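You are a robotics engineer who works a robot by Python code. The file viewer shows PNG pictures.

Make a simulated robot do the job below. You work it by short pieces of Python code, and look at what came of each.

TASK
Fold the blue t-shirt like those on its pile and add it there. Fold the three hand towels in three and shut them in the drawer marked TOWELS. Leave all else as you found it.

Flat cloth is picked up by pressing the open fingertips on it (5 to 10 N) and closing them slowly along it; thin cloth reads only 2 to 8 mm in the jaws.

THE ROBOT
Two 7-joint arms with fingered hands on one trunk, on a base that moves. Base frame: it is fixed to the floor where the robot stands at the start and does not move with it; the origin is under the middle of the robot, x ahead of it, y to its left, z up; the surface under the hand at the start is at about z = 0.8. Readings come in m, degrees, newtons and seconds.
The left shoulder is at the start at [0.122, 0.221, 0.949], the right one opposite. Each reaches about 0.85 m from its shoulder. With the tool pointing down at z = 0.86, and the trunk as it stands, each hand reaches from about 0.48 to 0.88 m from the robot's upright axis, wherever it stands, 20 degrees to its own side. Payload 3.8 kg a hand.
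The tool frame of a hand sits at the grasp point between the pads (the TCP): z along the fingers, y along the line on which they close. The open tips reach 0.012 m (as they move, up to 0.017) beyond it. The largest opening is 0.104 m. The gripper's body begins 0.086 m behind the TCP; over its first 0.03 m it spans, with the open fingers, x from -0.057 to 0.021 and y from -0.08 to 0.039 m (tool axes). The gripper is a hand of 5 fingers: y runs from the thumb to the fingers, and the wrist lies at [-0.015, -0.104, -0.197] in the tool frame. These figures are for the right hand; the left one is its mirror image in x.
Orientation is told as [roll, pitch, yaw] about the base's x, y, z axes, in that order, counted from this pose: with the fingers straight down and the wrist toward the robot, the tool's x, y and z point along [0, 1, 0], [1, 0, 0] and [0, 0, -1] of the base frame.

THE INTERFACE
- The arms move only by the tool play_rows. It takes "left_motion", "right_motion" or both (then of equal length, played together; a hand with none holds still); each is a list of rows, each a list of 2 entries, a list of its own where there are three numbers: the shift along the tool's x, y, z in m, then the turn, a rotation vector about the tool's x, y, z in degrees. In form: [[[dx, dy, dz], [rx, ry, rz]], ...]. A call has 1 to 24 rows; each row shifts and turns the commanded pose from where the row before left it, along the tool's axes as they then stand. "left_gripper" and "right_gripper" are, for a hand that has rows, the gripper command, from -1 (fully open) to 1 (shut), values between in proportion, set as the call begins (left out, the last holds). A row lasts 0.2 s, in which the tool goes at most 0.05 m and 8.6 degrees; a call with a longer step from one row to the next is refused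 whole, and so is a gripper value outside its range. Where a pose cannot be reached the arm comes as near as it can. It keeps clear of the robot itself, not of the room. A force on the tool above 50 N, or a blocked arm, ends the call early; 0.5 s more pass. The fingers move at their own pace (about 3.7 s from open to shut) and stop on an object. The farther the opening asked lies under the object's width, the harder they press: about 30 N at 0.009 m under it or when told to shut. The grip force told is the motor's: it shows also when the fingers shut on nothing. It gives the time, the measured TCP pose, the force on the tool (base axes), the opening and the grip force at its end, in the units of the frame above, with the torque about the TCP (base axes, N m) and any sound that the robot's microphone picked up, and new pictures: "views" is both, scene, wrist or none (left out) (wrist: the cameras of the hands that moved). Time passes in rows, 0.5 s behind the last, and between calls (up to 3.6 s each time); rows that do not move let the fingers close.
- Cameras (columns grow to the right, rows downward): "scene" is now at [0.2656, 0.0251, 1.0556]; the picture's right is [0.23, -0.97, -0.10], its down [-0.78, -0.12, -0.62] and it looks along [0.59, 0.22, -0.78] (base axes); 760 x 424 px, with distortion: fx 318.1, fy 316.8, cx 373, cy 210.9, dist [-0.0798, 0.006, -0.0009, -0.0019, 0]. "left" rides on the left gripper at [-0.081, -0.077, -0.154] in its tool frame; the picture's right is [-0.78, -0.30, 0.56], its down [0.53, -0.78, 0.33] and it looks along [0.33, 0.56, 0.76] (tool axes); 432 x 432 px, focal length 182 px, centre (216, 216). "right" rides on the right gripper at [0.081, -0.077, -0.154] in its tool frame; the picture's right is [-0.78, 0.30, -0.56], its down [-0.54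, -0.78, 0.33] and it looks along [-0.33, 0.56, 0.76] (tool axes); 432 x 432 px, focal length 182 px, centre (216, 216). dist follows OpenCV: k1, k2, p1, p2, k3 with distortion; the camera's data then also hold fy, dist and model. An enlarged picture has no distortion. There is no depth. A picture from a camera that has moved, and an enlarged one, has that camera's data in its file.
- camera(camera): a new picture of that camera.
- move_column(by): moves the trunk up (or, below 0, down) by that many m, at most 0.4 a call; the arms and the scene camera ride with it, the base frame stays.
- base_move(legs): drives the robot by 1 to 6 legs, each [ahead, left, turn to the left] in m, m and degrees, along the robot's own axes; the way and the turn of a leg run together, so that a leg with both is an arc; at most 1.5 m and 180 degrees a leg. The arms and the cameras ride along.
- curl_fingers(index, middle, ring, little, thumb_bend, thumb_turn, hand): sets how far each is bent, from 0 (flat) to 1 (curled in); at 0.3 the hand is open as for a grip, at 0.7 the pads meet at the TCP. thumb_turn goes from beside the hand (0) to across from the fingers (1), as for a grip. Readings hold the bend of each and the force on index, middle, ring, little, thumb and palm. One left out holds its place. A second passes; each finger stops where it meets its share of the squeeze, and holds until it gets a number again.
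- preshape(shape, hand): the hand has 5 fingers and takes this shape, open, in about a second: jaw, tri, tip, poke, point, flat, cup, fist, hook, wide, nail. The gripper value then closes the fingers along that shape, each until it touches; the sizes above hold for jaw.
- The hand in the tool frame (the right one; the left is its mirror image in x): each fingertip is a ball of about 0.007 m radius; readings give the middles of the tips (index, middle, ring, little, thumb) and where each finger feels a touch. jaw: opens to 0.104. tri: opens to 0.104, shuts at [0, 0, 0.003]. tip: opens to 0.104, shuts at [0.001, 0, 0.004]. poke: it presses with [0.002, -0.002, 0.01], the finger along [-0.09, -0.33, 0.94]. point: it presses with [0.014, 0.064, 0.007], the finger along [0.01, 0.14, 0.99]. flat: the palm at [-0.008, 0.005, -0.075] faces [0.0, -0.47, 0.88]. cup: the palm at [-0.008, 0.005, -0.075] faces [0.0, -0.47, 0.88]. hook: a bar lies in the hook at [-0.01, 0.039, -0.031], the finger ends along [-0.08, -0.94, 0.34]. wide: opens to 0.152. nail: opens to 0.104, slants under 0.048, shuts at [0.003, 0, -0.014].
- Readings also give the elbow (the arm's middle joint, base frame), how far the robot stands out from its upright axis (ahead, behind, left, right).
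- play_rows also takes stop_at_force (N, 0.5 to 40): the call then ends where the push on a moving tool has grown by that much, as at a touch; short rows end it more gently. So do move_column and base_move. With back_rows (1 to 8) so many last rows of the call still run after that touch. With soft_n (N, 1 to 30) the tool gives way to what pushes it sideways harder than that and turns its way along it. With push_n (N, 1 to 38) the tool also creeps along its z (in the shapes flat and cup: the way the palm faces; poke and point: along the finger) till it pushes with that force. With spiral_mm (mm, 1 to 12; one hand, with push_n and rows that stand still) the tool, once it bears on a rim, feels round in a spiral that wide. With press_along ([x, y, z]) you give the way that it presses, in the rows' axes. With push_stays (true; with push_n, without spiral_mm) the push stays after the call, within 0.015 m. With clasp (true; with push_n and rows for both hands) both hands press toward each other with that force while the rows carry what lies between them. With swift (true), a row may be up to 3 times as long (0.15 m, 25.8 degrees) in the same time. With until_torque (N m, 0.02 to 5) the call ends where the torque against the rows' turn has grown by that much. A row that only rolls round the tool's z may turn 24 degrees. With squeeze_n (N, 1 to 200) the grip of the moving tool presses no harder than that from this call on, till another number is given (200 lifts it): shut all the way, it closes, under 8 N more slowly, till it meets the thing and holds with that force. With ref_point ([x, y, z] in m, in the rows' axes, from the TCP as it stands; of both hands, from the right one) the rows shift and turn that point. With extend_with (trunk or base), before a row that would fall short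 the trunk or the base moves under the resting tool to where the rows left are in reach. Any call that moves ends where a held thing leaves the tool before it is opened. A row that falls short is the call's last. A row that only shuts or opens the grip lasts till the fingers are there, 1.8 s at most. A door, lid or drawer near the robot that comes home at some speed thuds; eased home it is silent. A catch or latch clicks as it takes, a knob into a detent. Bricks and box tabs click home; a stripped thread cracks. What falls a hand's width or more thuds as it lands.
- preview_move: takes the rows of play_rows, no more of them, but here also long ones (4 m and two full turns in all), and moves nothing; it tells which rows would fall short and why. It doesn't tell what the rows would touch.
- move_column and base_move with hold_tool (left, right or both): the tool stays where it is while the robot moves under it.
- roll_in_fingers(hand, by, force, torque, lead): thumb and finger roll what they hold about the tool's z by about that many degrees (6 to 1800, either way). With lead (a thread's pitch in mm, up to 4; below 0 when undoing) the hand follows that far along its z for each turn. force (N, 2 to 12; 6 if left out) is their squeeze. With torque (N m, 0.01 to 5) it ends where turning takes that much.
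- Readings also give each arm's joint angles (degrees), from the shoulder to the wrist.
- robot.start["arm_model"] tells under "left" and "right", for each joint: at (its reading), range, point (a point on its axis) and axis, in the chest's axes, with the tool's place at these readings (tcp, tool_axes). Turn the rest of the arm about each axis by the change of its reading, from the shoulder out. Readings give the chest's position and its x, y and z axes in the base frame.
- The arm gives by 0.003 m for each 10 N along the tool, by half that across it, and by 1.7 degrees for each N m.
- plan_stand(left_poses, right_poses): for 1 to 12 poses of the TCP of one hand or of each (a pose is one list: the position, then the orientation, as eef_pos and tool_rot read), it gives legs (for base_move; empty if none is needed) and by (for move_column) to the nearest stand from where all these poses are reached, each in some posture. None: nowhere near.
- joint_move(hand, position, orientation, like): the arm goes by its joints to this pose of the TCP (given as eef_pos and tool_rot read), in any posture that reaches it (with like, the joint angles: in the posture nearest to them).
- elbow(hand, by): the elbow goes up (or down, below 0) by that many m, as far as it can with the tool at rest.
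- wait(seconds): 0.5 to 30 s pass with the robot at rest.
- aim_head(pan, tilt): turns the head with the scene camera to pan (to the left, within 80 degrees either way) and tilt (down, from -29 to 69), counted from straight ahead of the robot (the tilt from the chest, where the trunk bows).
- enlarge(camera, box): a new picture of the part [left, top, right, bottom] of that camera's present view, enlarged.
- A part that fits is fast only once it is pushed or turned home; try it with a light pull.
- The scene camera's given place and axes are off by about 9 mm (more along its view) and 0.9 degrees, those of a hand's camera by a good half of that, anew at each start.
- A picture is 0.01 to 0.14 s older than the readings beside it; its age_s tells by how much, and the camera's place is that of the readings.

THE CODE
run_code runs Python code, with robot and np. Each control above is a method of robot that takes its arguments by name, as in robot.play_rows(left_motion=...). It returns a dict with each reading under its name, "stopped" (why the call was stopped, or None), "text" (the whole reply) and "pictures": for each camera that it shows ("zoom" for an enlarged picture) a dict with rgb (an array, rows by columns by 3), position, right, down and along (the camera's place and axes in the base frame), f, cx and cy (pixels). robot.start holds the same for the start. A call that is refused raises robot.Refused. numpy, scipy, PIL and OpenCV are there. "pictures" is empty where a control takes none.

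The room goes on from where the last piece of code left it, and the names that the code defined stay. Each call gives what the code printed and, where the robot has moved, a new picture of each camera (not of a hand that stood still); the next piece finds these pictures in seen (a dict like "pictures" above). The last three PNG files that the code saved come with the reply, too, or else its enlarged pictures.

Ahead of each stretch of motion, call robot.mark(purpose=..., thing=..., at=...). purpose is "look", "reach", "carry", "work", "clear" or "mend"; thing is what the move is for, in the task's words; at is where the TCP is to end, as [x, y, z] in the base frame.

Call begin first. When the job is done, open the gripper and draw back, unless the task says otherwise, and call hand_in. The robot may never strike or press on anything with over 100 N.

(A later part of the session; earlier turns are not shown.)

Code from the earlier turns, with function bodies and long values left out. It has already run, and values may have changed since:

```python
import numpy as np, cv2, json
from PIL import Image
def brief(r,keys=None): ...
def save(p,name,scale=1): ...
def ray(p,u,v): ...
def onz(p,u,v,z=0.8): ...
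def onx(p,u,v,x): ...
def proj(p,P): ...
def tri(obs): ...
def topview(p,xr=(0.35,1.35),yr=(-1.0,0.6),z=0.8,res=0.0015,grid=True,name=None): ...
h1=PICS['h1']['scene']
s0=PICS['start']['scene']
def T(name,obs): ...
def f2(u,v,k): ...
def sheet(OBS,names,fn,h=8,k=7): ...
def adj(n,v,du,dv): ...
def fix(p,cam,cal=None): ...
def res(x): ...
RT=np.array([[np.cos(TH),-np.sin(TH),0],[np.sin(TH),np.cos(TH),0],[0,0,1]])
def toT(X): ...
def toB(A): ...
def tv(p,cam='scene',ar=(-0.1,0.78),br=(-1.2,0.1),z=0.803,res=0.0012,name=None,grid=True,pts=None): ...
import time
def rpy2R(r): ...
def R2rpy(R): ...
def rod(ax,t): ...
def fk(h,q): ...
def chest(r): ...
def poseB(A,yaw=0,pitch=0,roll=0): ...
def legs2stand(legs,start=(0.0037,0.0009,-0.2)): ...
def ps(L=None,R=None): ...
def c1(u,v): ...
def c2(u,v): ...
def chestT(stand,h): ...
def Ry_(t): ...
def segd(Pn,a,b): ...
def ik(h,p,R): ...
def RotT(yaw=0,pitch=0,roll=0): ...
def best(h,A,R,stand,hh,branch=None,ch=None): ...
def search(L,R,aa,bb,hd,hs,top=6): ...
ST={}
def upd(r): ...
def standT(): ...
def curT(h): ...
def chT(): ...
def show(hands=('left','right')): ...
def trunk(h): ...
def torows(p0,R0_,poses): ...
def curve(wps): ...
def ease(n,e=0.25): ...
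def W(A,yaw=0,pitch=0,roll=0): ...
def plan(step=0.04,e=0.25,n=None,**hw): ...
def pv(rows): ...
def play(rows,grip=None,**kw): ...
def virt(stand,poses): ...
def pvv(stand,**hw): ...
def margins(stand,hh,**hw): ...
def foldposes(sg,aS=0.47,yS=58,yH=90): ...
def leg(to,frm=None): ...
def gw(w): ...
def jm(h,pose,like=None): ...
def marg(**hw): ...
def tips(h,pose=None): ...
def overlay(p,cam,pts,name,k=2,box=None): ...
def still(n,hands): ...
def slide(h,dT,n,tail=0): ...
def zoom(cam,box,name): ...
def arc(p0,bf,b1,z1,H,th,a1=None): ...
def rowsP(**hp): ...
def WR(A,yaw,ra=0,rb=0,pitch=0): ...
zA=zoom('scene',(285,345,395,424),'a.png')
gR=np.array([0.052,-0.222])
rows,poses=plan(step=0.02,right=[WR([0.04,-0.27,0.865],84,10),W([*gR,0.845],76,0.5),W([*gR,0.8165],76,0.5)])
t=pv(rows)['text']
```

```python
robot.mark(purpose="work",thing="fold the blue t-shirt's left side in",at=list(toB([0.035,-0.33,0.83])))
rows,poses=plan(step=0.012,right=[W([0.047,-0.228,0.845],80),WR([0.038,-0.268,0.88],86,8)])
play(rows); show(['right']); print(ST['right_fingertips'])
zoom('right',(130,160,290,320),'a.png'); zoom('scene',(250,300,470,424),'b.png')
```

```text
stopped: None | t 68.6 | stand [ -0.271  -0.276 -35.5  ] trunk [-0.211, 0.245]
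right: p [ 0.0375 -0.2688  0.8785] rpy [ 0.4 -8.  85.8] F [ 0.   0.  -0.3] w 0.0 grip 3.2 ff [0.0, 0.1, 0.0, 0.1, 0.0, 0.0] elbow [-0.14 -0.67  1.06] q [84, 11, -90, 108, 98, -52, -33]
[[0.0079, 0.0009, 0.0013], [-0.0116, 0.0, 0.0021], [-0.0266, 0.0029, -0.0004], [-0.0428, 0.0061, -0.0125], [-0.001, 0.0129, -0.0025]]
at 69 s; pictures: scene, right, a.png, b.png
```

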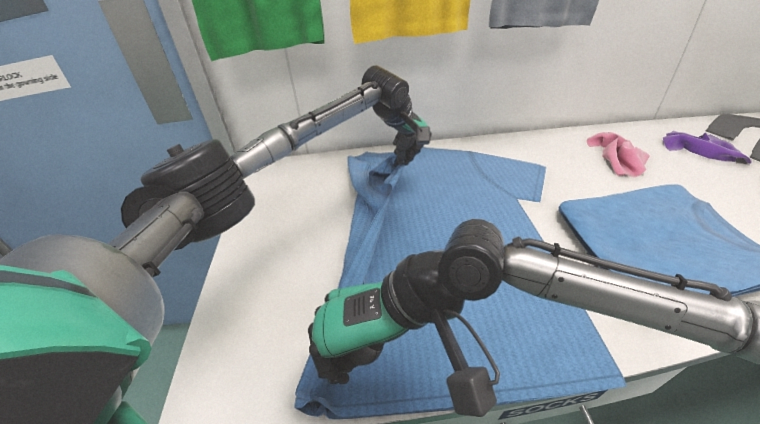

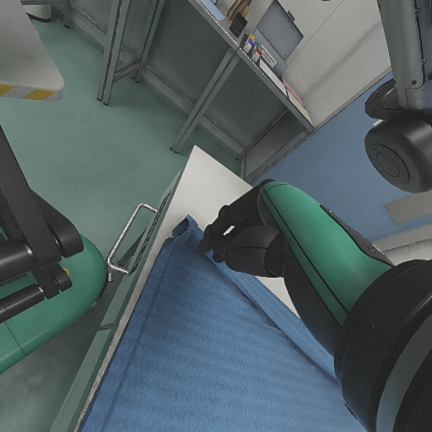

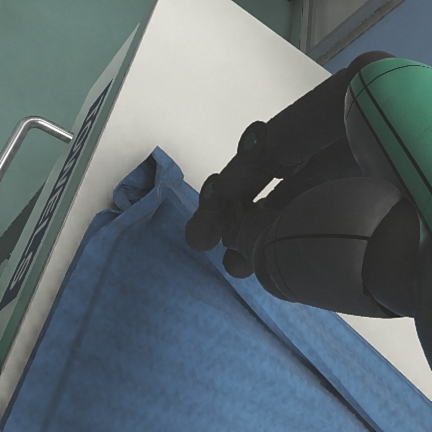

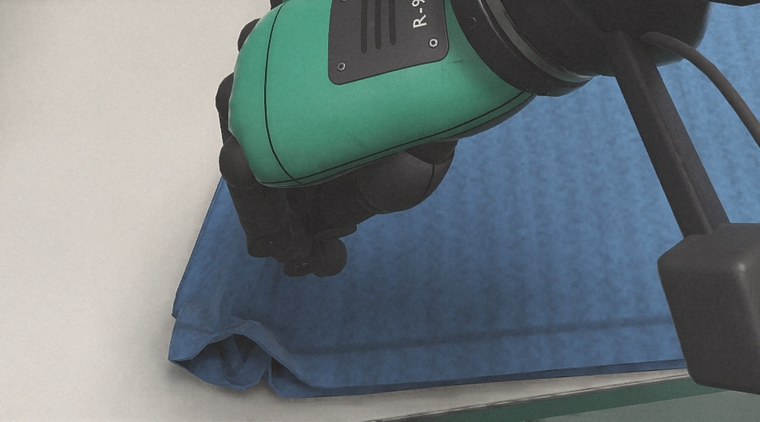

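```python
show(); print(ST['left_fingertips'],ST['left_ft_torque'])
zA2=zoom('scene',(285,375,360,424),'a.png'); zB2=zoom('right',(160,200,220,260),'b.png'); zL=zoom('left',(170,200,330,360),'c.png')
```

```text
stopped: None | t 68.6 | stand [ -0.271  -0.276 -35.5  ] trunk [-0.211, 0.245]
left: p [ 0.4929 -0.4285  0.8832] rpy [ 20.2   6.5 -61.7] F [-3.1  1.9  0.6] w 0.0 grip 30.1 ff [0.0, 0.0, 0.1, 0.0, 0.1, 0.0] elbow [ 0.19 -0.14  1.07] q [81, 37, -64, 59, 57, -61, -14]
right: p [ 0.0375 -0.2688  0.8785] rpy [ 0.4 -8.  85.8] F [ 0.   0.  -0.3] w 0.0 grip 3.2 ff [0.0, 0.1, 0.0, 0.1, 0.0, 0.0] elbow [-0.14 -0.67  1.06] q [84, 11, -90, 108, 98, -52, -33]
[[-0.0061, 0.0045, 0.005], [0.0129, 0.0, 0.0045], [0.0272, 0.0002, 0.0017], [0.0429, 0.002, -0.0121], [-0.0004, -0.0082, 0.0041]] [-0.02, -0.01, 0.0]
at 69 s; pictures: a.png, b.png, c.png
```

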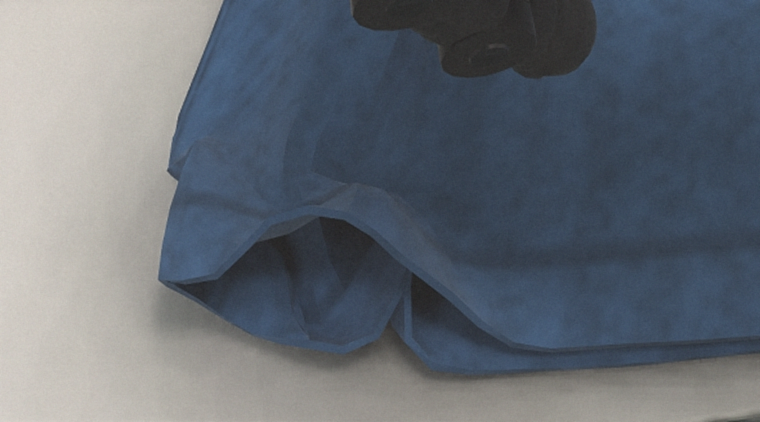

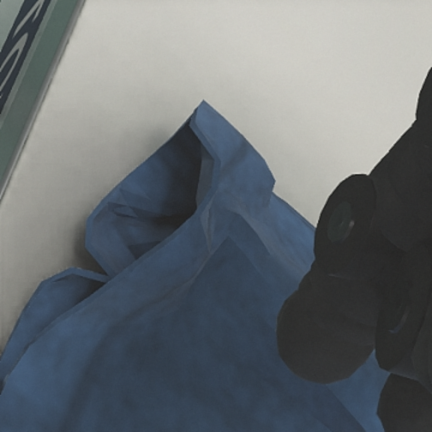

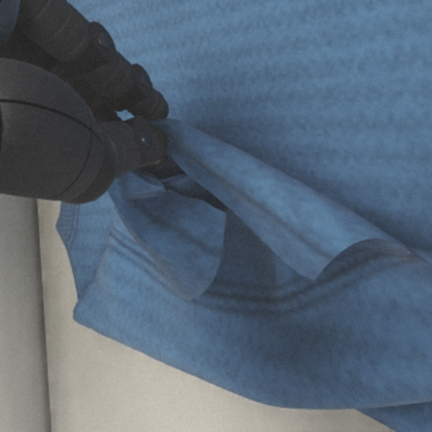

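```python
robot.mark(purpose="work",thing="lay the blue t-shirt's left sleeve down",at=list(toB([0.478,-0.428,0.86])))
play({'left':slide('left',[-0.018,0.002,-0.022],4,3)}); show(['left']); print(ST['left_ft_torque'])
zA3=zoom('scene',(285,375,360,424),'a.png'); zoom('scene',(280,140,420,400),'c.png')
```

```text
stopped: None | t 70.3 | stand [ -0.271  -0.276 -35.5  ] trunk [-0.211, 0.245]
left: p [ 0.4753 -0.4273  0.8615] rpy [ 20.2   6.5 -61.7] F [-1.5  1.   1.1] w 0.0 grip 29.8 ff [0.0, 0.1, 0.0, 0.1, 0.0, 0.0] elbow [ 0.18 -0.12  1.06] q [78, 40, -64, 65, 55, -60, -10]
[0.0, 0.0, 0.0]
at 70 s; pictures: scene, left, a.png, c.png
```

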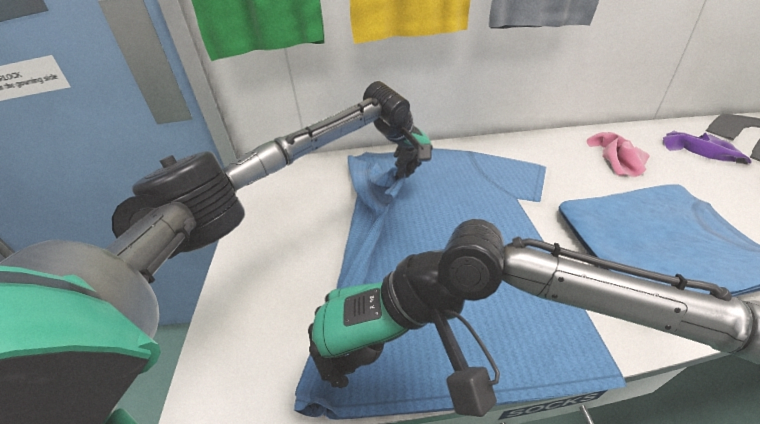

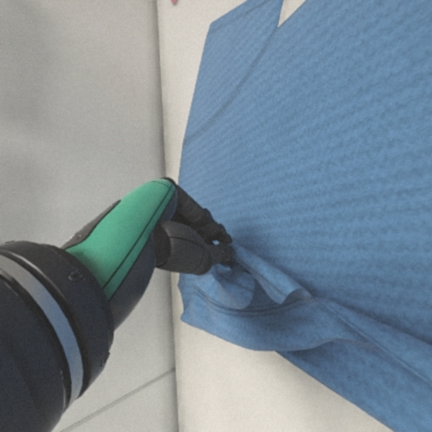

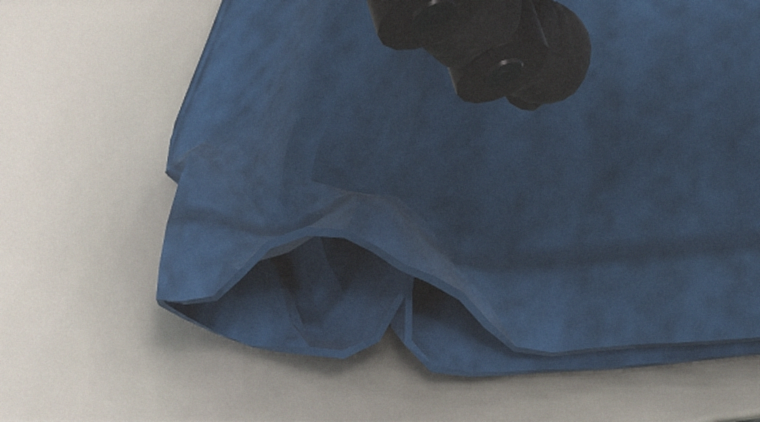

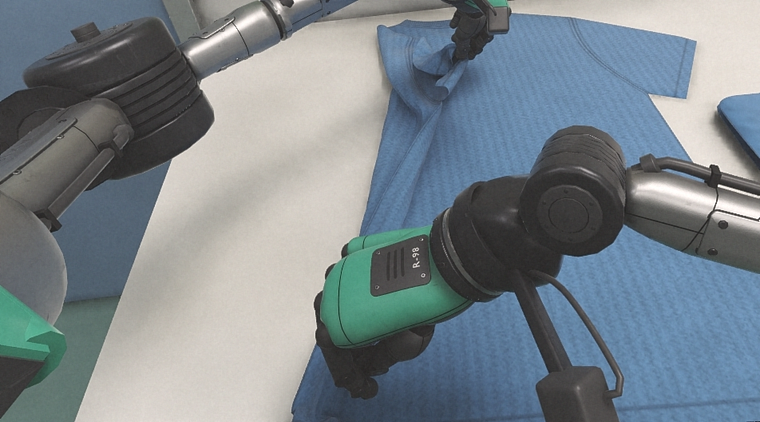

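```python
for n,z_,uv in[('zA pt',zA,(152,308)),('zA2 pt',zA2,(167,171)),('zA3 pt',zA3,(167,172)),('zA notch',zA,(292,360)),('zA2 notch',zA2,(390,330)),('zA3 notch',zA3,(390,330)),('zA3 corner',zA3,(158,302))]:
    print(n,toT(onz(fix(z_,'scene'),*uv,0.801)))
def enh(p,name,box=None,k=1,g=0.55):
    im=p['rgb'].astype(float)/255
    if box: im=im[box[1]:box[3],box[0]:box[2]]
    im=cv2.GaussianBlur(im,(0,0),0.8); im=np.clip((im-0.04)/0.6,0,1)**g
    im=cv2.resize((im*255).astype(np.uint8),None,fx=k,fy=k,interpolation=cv2.INTER_CUBIC); Image.fromarray(im).save(name)
enh(zA3,'a.png',(100,60,480,400),3); enh(zA,'b.png',(100,140,480,422),3); enh(zB2,'c.png',None,2.4)
```

```text
zA pt [ 0.0374 -0.192   0.801 ]
zA2 pt [ 0.049  -0.1921  0.801 ]
zA3 pt [ 0.0489 -0.1922  0.801 ]
zA notch [ 0.0201 -0.2306  0.801 ]
zA2 notch [ 0.0194 -0.2322  0.801 ]
zA3 notch [ 0.0195 -0.2323  0.801 ]
zA3 corner [ 0.0287 -0.1924  0.801 ]
at 70 s; pictures: a.png, b.png, c.png
```

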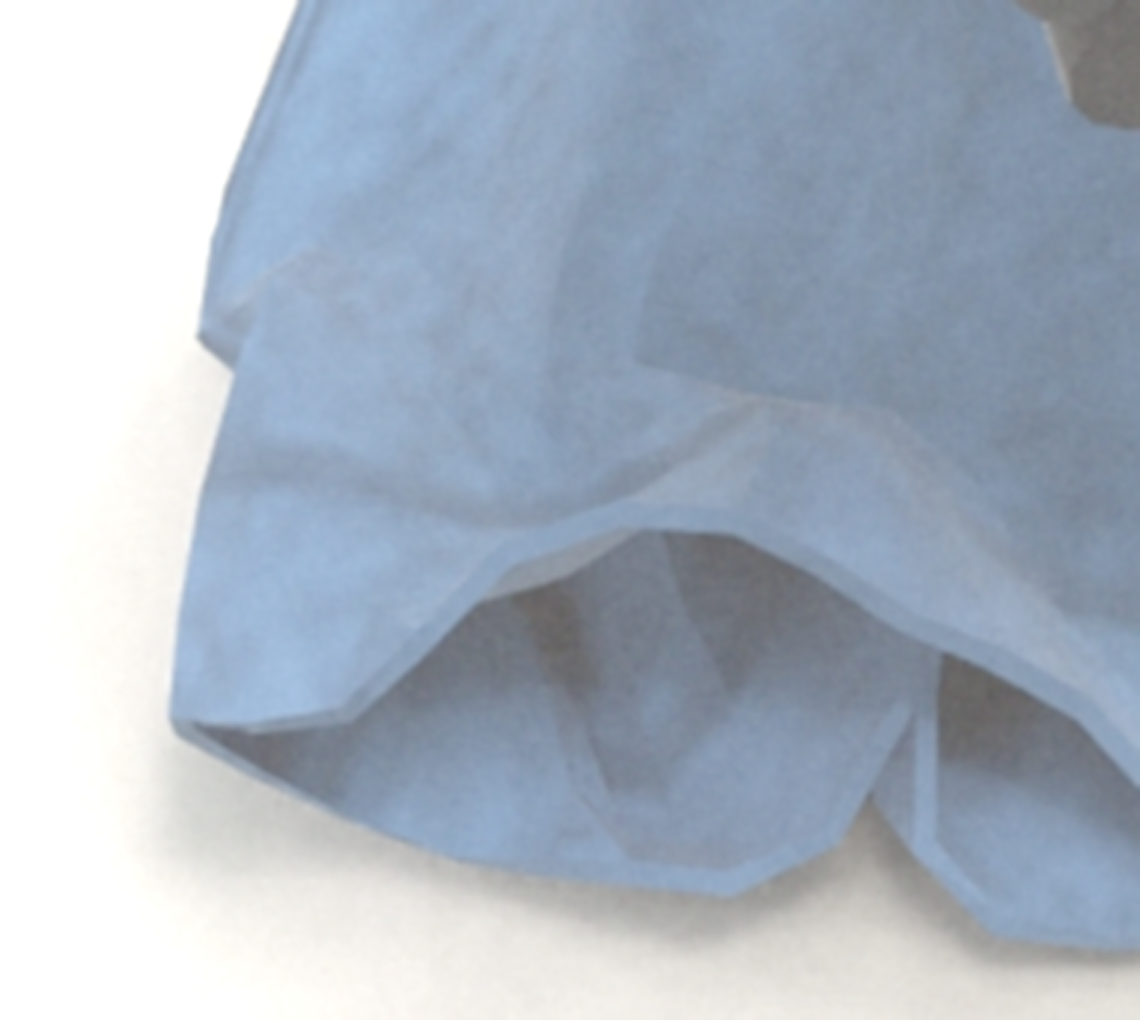

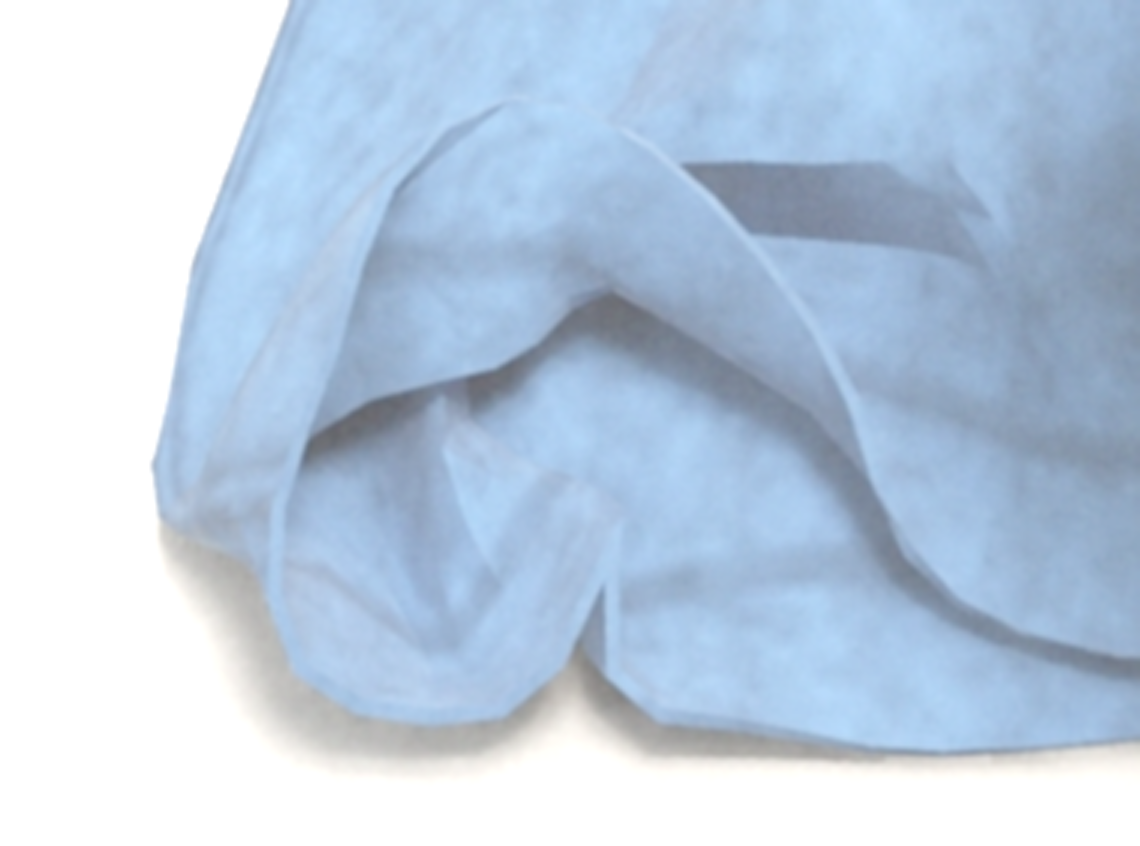

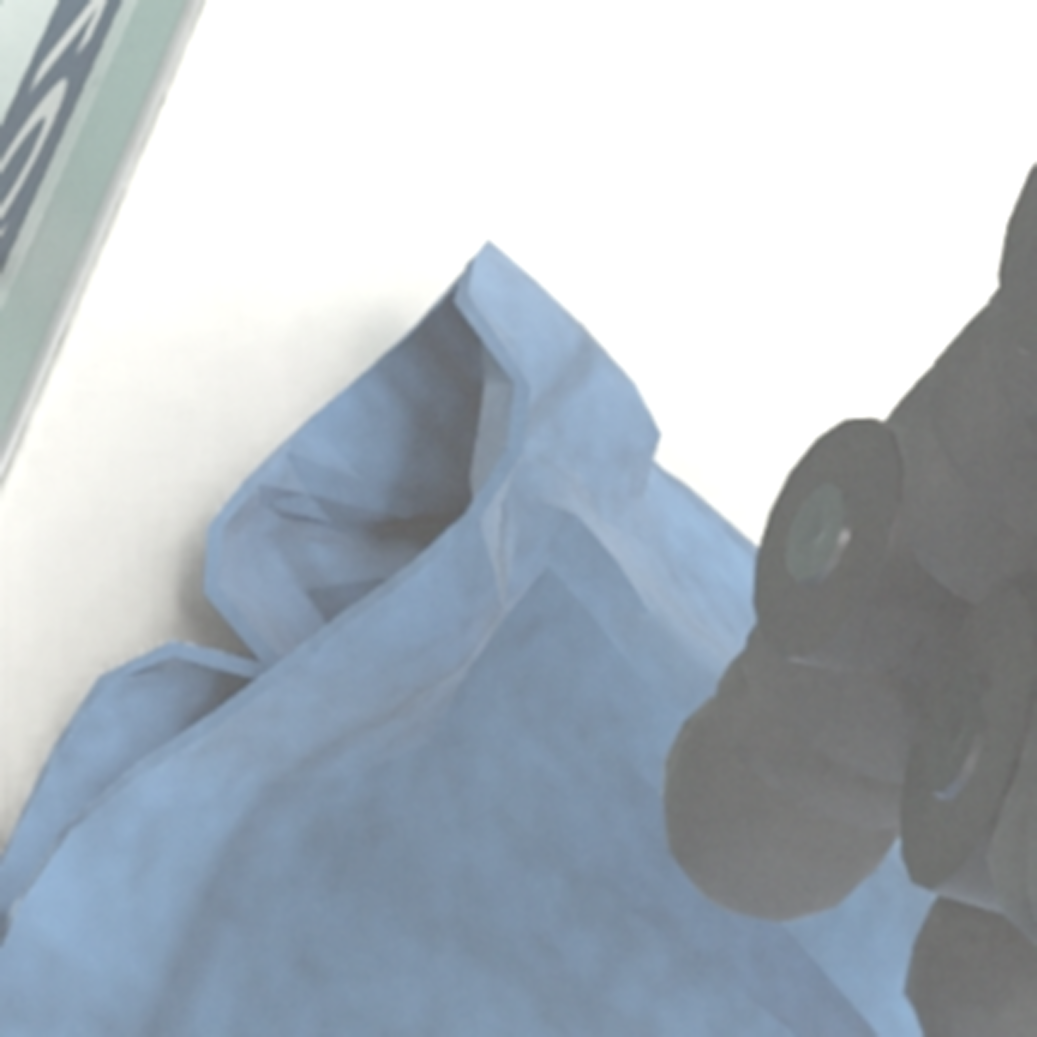

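```python
zB3=zoom('right',(160,200,220,260),'b.png'); zA3=zoom('scene',(285,375,360,424),'a.png')
X,e=tri([(fix(zA2,'scene'),160,278),(fix(zB2,'right'),203,102)]);print('corner before',toT(X),e)
X,e=tri([(fix(zA2,'scene'),413,272),(fix(zB2,'right'),108,279)]);print('notch top',toT(X),e)
X,e=tri([(fix(zA2,'scene'),200,140),(fix(zB2,'right'),275,180)]);print('seam kink top',toT(X),e)
X,e=tri([(fix(zA2,'scene'),435,374),(fix(zB2,'right'),42,282)]);print('hem on table',toT(X),e)
```

```text
corner before [ 0.0242 -0.197   0.8184] [0.0021, 0.0021]
notch top [ 0.0215 -0.2377  0.8094] [0.0032, 0.0032]
seam kink top [ 0.0474 -0.2     0.8109] [0.0021, 0.0021]
hem on table [ 0.0103 -0.2401  0.8015] [0.0015, 0.0015]
at 70 s; pictures: b.png, a.png
```

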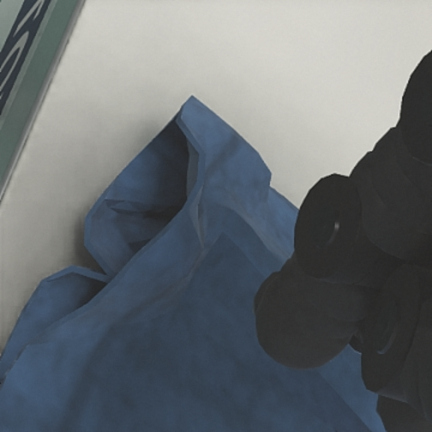

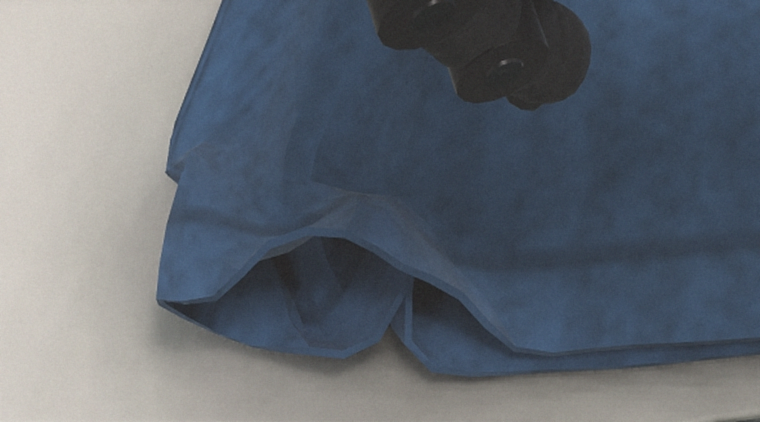

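```python
gR=np.array([0.023,-0.209])
robot.mark(purpose="mend",thing="the blue t-shirt's caught hem corner",at=list(toB([*gR,0.814])))
rows,poses=plan(step=0.012,n=9,right=[W([*gR,0.85],90,0),W([*gR,0.8145],90,0)])
play(rows,grip={'right':gw(0.038)}); show(['right']); print(ST['right_fingertips'])
zoom('right',(150,180,270,300),'a.png')
play(still(7,['right']),grip={'right':1}); show(['right']); print(ST['right_fingertips'])
zoom('right',(160,200,260,300),'b.png'); zoom('scene',(260,350,390,424),'c.png')
```

```text
stopped: None | t 72.9 | stand [ -0.271  -0.276 -35.5  ] trunk [-0.211, 0.245]
right: p [ 0.0228 -0.2089  0.8156] rpy [ 0.1 -0.2 90.3] F [ 0.  -0.3  2. ] w 0.0356 grip 0.0 ff [0.1, 0.0, 0.0, 0.0, 0.1, 0.0] elbow [-0.11 -0.61  1.02] q [76, -3, -94, 100, 83, -57, -28]
[[0.0053, 0.026, 0.004], [-0.0119, 0.0274, 0.0039], [-0.0274, 0.0254, 0.0004], [-0.042, 0.0289, -0.0113], [0.0006, -0.0267, 0.0047]]
stopped: None | t 76.1 | stand [ -0.271  -0.276 -35.5  ] trunk [-0.211, 0.245]
right: p [ 0.0225 -0.2085  0.8151] rpy [ 0.1 -0.3 90.4] F [-0.4  1.1  1.1] w 0.0 grip 30.1 ff [0.0, 0.0, 0.0, 0.0, 0.0, 0.0] elbow [-0.11 -0.61  1.02] q [76, -3, -94, 100, 83, -57, -28]
[[0.0063, 0.0027, 0.0037], [-0.0141, 0.0042, 0.0046], [-0.0267, -0.0008, 0.0003], [-0.0433, 0.0009, -0.0114], [-0.0015, -0.004, 0.0024]]
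at 76 s; pictures: scene, right, a.png, b.png, c.png
```

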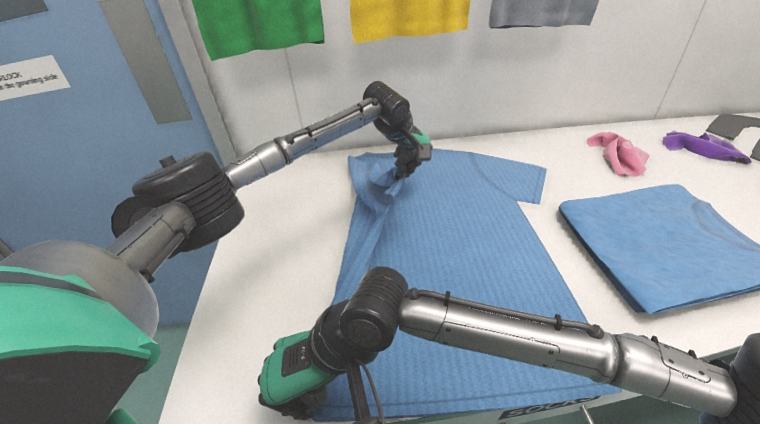

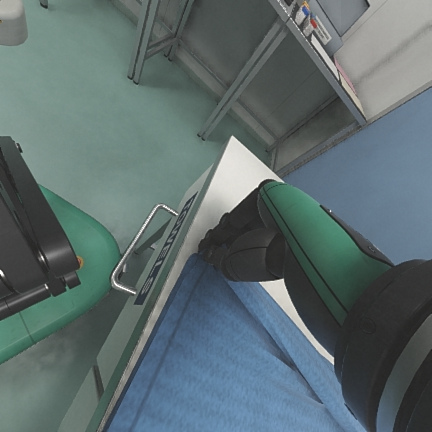

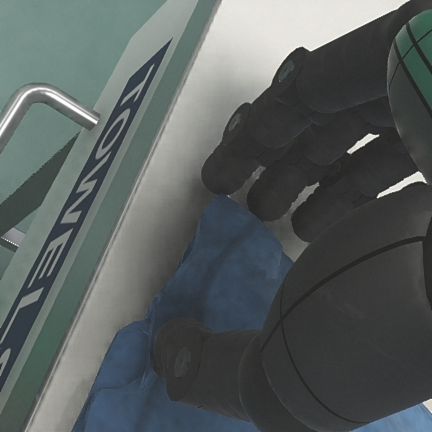

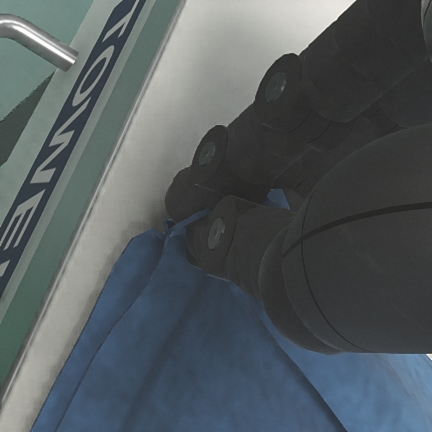

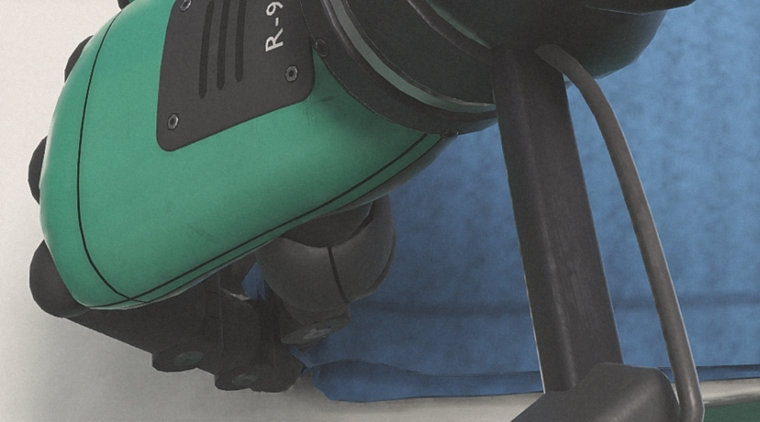

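```python
for i in range(3):
    r=play({'right':slide('right',[0.002,0,0.009],3,0)},stop_at_force=14)
    p,_=curT('right'); print(np.round(p,4),np.round(RT.T@np.array(ST['right_contact_force']),1),ST['right_grip_force'],ST['right_fingertips'][0],ST['right_fingertips'][1],ST['right_fingertips'][4],'left F',np.round(RT.T@np.array(ST['left_contact_force']),1))
    if r['stopped'] or ST['right_grip_force']<10: break
zoom('right',(160,200,260,300),'b.png'); zoom('scene',(260,350,390,424),'c.png')
```

```text
[ 0.0247 -0.208   0.8234] [-0.4  2.3 -2.4] 29.8 [0.0068, 0.0012, 0.004] [-0.0141, 0.0042, 0.0046] [-0.0023, -0.0024, 0.0013] left F [-1.6  1.   0.7]
[ 0.0264 -0.2085  0.8305] [-0.4  3.6 -4.6] 30.1 [0.0068, 0.0012, 0.004] [-0.0145, 0.0047, 0.0051] [-0.0023, -0.0024, 0.0013] left F [-1.7  1.   0.8]
[ 0.028  -0.2079  0.8388] [-1.1  4.6 -8.6] 29.8 [0.0068, 0.0012, 0.004] [-0.0143, 0.0063, 0.0049] [-0.002, -0.002, 0.002] left F [-1.7  1.1  0.6]
at 80 s; pictures: scene, right, b.png, c.png
```

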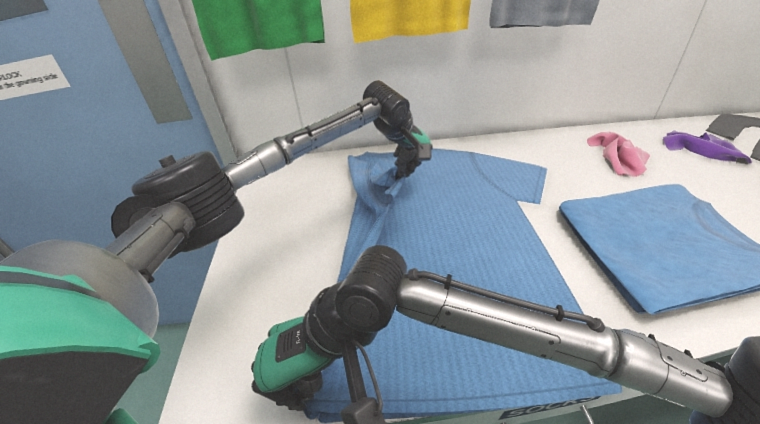

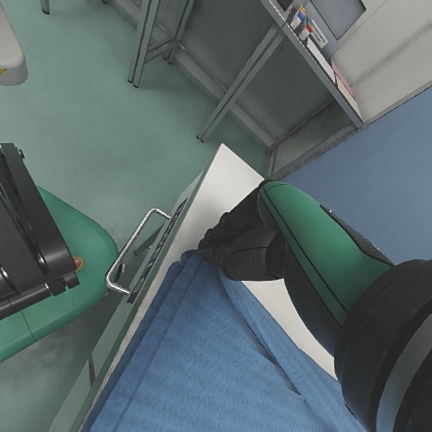

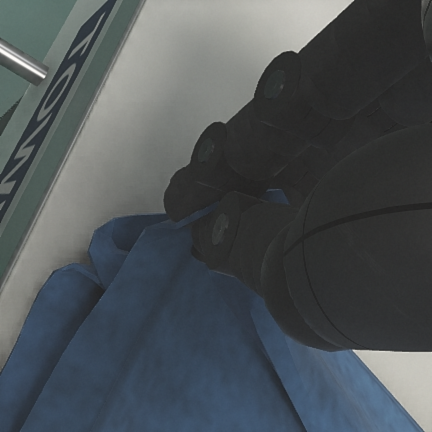

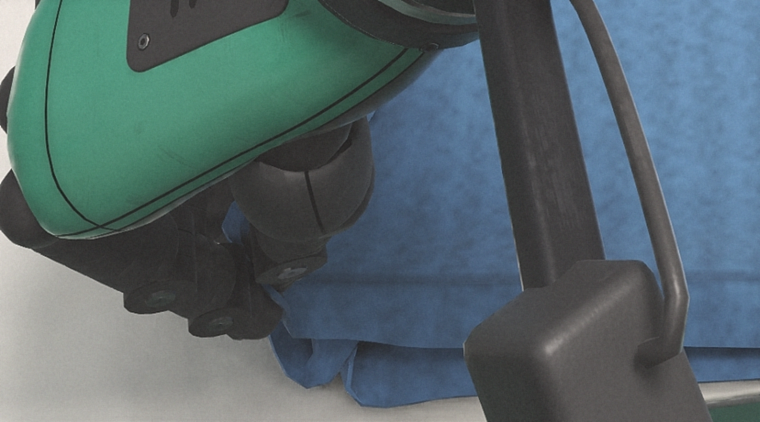

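```python
def rep():
    p,_=curT('right'); print(np.round(p,4),np.round(RT.T@np.array(ST['right_contact_force']),1),ST['right_grip_force'],ST['right_fingertips'][0],ST['right_fingertips'][1],ST['right_fingertips'][4],'left F',np.round(RT.T@np.array(ST['left_contact_force']),1),ST.get('sound',''))
for i in range(3):
    r=play({'right':slide('right',[-0.001,0.004,0.007],3,0)},stop_at_force=14); rep()
    if r['stopped'] or ST['right_grip_force']<10 or np.linalg.norm(ST['right_contact_force'])<4: break
zoom('right',(160,200,260,300),'b.png'); zoom('scene',(260,350,390,424),'c.png')
```

```text
[ 0.0268 -0.2052  0.8445] [ -0.7   2.2 -10.4] 30.2 [0.0057, 0.0009, 0.0033] [-0.0153, 0.0093, 0.0067] [-0.0045, 0.0004, 0.001] left F [-1.8  1.3  0.8] 
[ 0.027  -0.201   0.8495] [ -2.    0.8 -17.9] 30.0 [0.0057, 0.0009, 0.0033] [-0.015, 0.0081, 0.0074] [-0.0045, 0.0004, 0.001] left F [-1.5  1.3  0.8] 
[ 0.0262 -0.197   0.8556] [ -1.3   0.1 -21.6] 30.4 [0.006, 0.0001, 0.0028] [-0.0159, 0.01, 0.0095] [-0.006, 0.0002, 0.0012] left F [-2.   1.3  0.9]
at 84 s; pictures: scene, right, b.png, c.png
```

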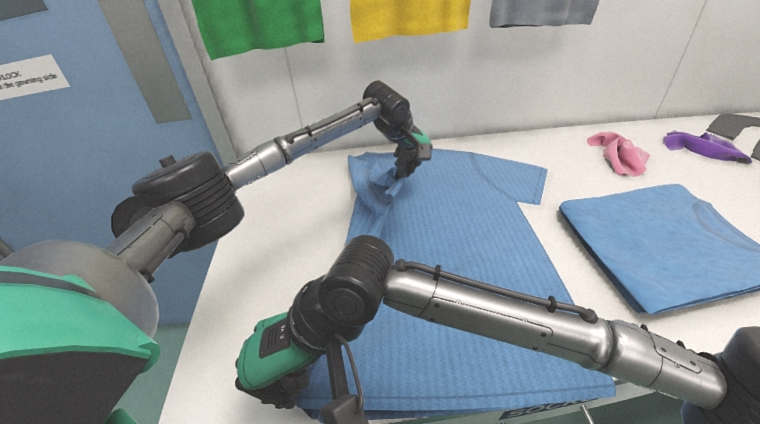

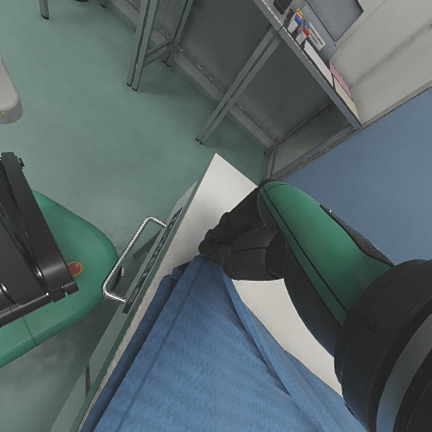

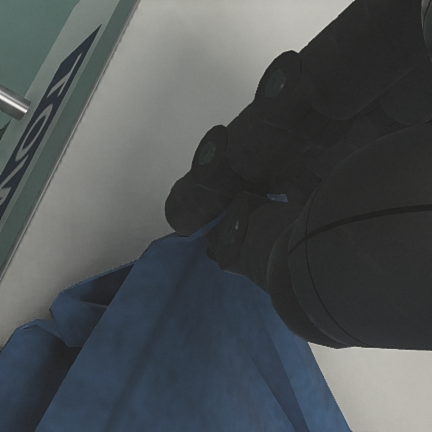

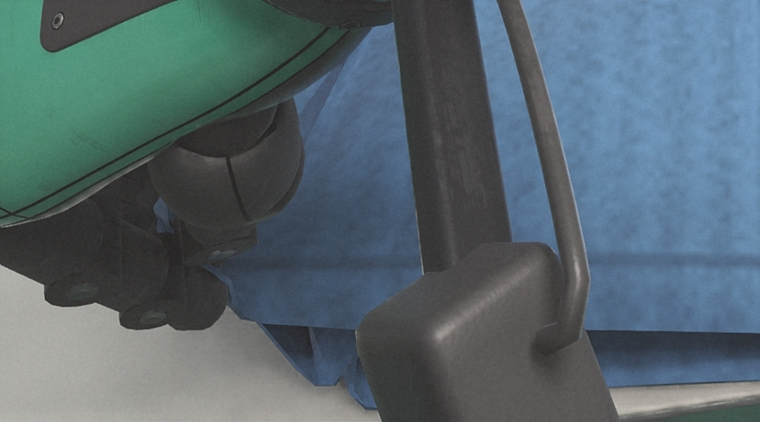

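```python
marg(right=[W([0.0,-0.197,0.845],90),W([-0.02,-0.197,0.828],90),W([-0.05,-0.197,0.82],90),W([-0.05,-0.197,0.82],100),WR([-0.05,-0.197,0.82],90,0,15)])
for d in([-0.012,0,-0.006],[-0.014,0,-0.008],[-0.012,0,-0.009]):
    rows={'right':slide('right',d,3,0)}
    t=pv(rows)['text']
    if not t.startswith('every'): print(t[:250]); break
    r=play(rows,stop_at_force=14); rep()
    if r['stopped'] or ST['right_grip_force']<10 or np.linalg.norm(ST['right_contact_force'])<3: break
zoom('right',(160,200,260,300),'b.png'); zoom('scene',(260,350,390,424),'c.png')
```

```text
right [(5, 0.42), (-1, 0.41), (-12, 0.39), (-7, 0.4), (3, 0.43)]
[ 0.0162 -0.1971  0.8527] [  3.7   0.7 -13.9] 30.2 [0.006, 0.0001, 0.0028] [-0.015, 0.0102, 0.008] [-0.005, 0.0004, 0.001] left F [-2.   1.5  1. ] 
[ 0.0041 -0.1963  0.8466] [ 7.2  0.6 -9.6] 29.8 [0.006, 0.0001, 0.0028] [-0.0158, 0.0086, 0.0076] [-0.005, 0.0004, 0.001] left F [-2.5  1.6  0.9] 
[-0.0062 -0.1969  0.8388] [10.7  0.9 -7.6] 30.4 [0.006, 0.0001, 0.0028] [-0.0158, 0.0086, 0.0076] [-0.005, 0.0004, 0.001] left F [-2.9  1.7  0.9]
at 87 s; pictures: scene, right, b.png, c.png
```

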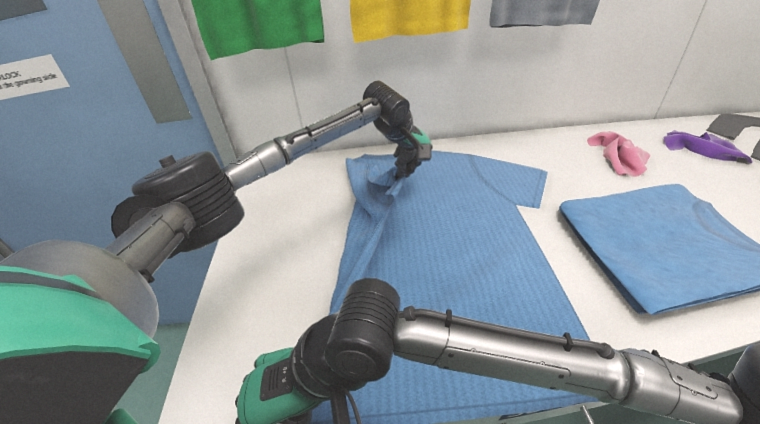

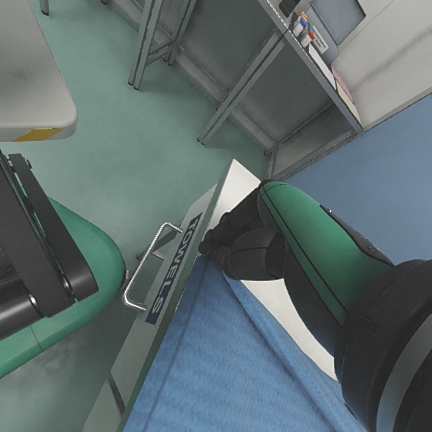

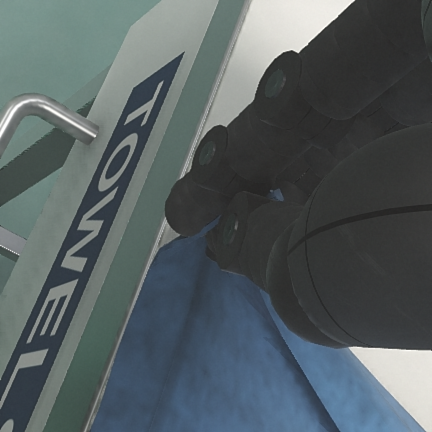

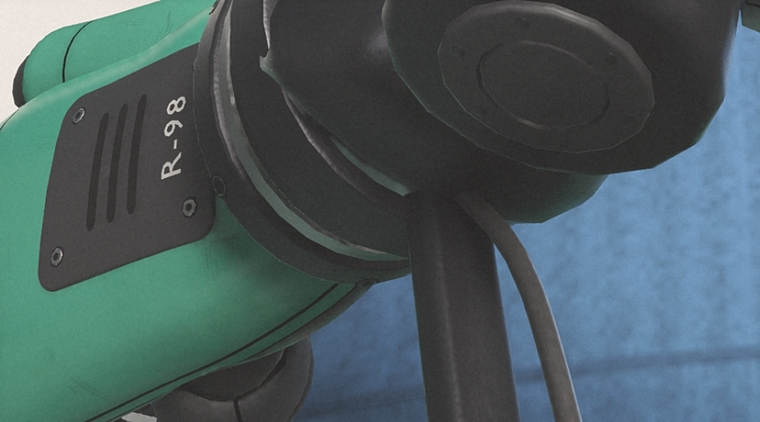

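```python
def goto(h,A,n=4,**kw):
    p,R=curT(h); return play({h:slide(h,np.array(A)-p,n,0)},**kw)
rows,_=plan(step=0.012,e=0,right=[W([0.008,-0.197,0.848],90),W([0.03,-0.197,0.856],90)])
play(rows); rep()
for d in([0.012,0,0.002],[0.012,0,0.0],[0.012,0,-0.002]):
    r=play({'right':slide('right',d,3,0)},stop_at_force=14); rep()
    if r['stopped'] or ST['right_grip_force']<10 or np.linalg.norm(ST['right_contact_force'])<3: break
zoom('right',(140,180,280,320),'b.png'); zoom('scene',(260,350,390,424),'c.png')
```

```text
[ 0.024  -0.197   0.8524] [ -0.4   0.6 -12.9] 29.7 [0.006, 0.0001, 0.0028] [-0.0151, 0.0083, 0.0081] [-0.0061, -0.0001, 0.0008] left F [-2.2  1.2  0.9] 
[ 0.0339 -0.1975  0.8531] [ -5.4   0.4 -16.2] 30.1 [0.006, 0.0001, 0.0028] [-0.0157, 0.011, 0.0089] [-0.0061, -0.0001, 0.0008] left F [-1.9  1.2  0.9] 
STOPPED stopped in row 3 (right hand): the force on the tool passed its limit at 70 N (the readings are from after the stop); the commanded pose is now the measured one
[ 0.0392 -0.1967  0.8509] [ -5.   -0.5 -10.1] 30.2 [0.006, 0.0001, 0.0028] [-0.0149, 0.0095, 0.0083] [-0.0061, -0.0001, 0.0008] left F [-1.8  1.1  0.8]
at 91 s; hardest force stop 70 N; pictures: scene, right, b.png, c.png
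```

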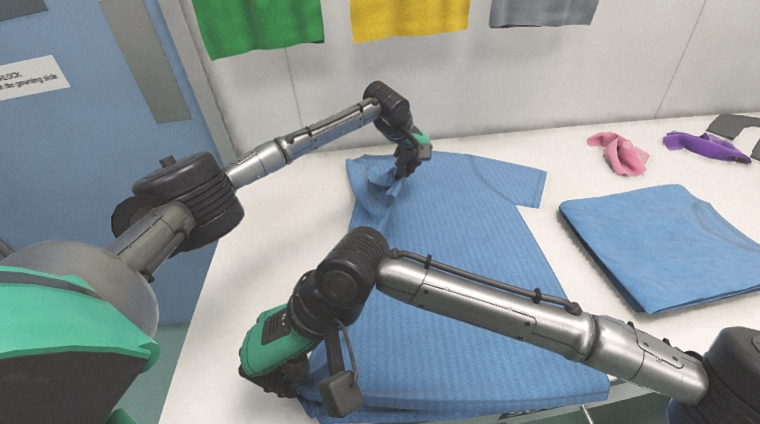

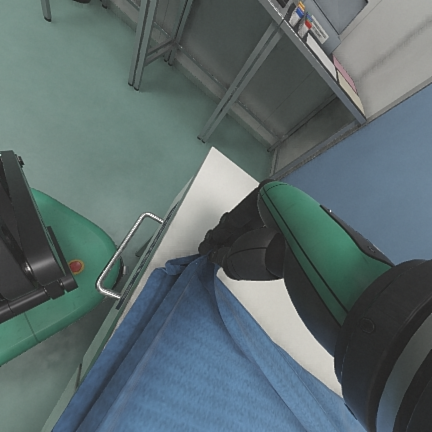

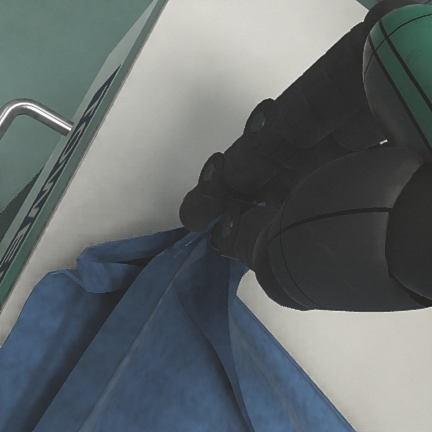

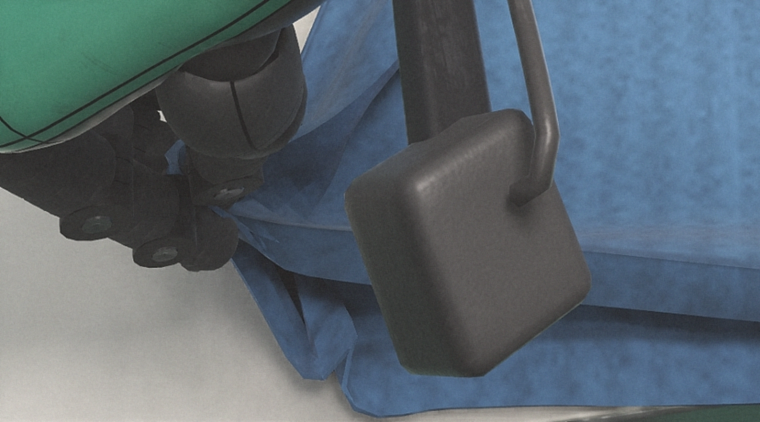

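```python
t0=time.time()
play({'right':slide('right',[-0.002,-0.004,-0.012],3,0)}); rep(); print(time.time()-t0)
z1=zoom('right',(90,190,200,300),'a.png'); enh(z1,'a.png',None,2.4,0.7)
im=Image.fromarray(s0['rgb'][225:345,250:450]).resize((1200,720),Image.LANCZOS); im.save('b.png')
im=Image.fromarray(h1['rgb'][140:300,480:700]).resize((1100,800),Image.LANCZOS); im.save('c.png')
```

```text
[ 0.0381 -0.2008  0.8415] [-1.3  0.6 -1.9] 30.5 [0.0055, -0.0015, 0.0034] [-0.0149, 0.0095, 0.0083] [-0.0061, -0.0001, 0.0008] left F [-1.7  1.1  0.8] 
19.49267864227295
at 92 s; pictures: scene, right, a.png, b.png, c.png
```

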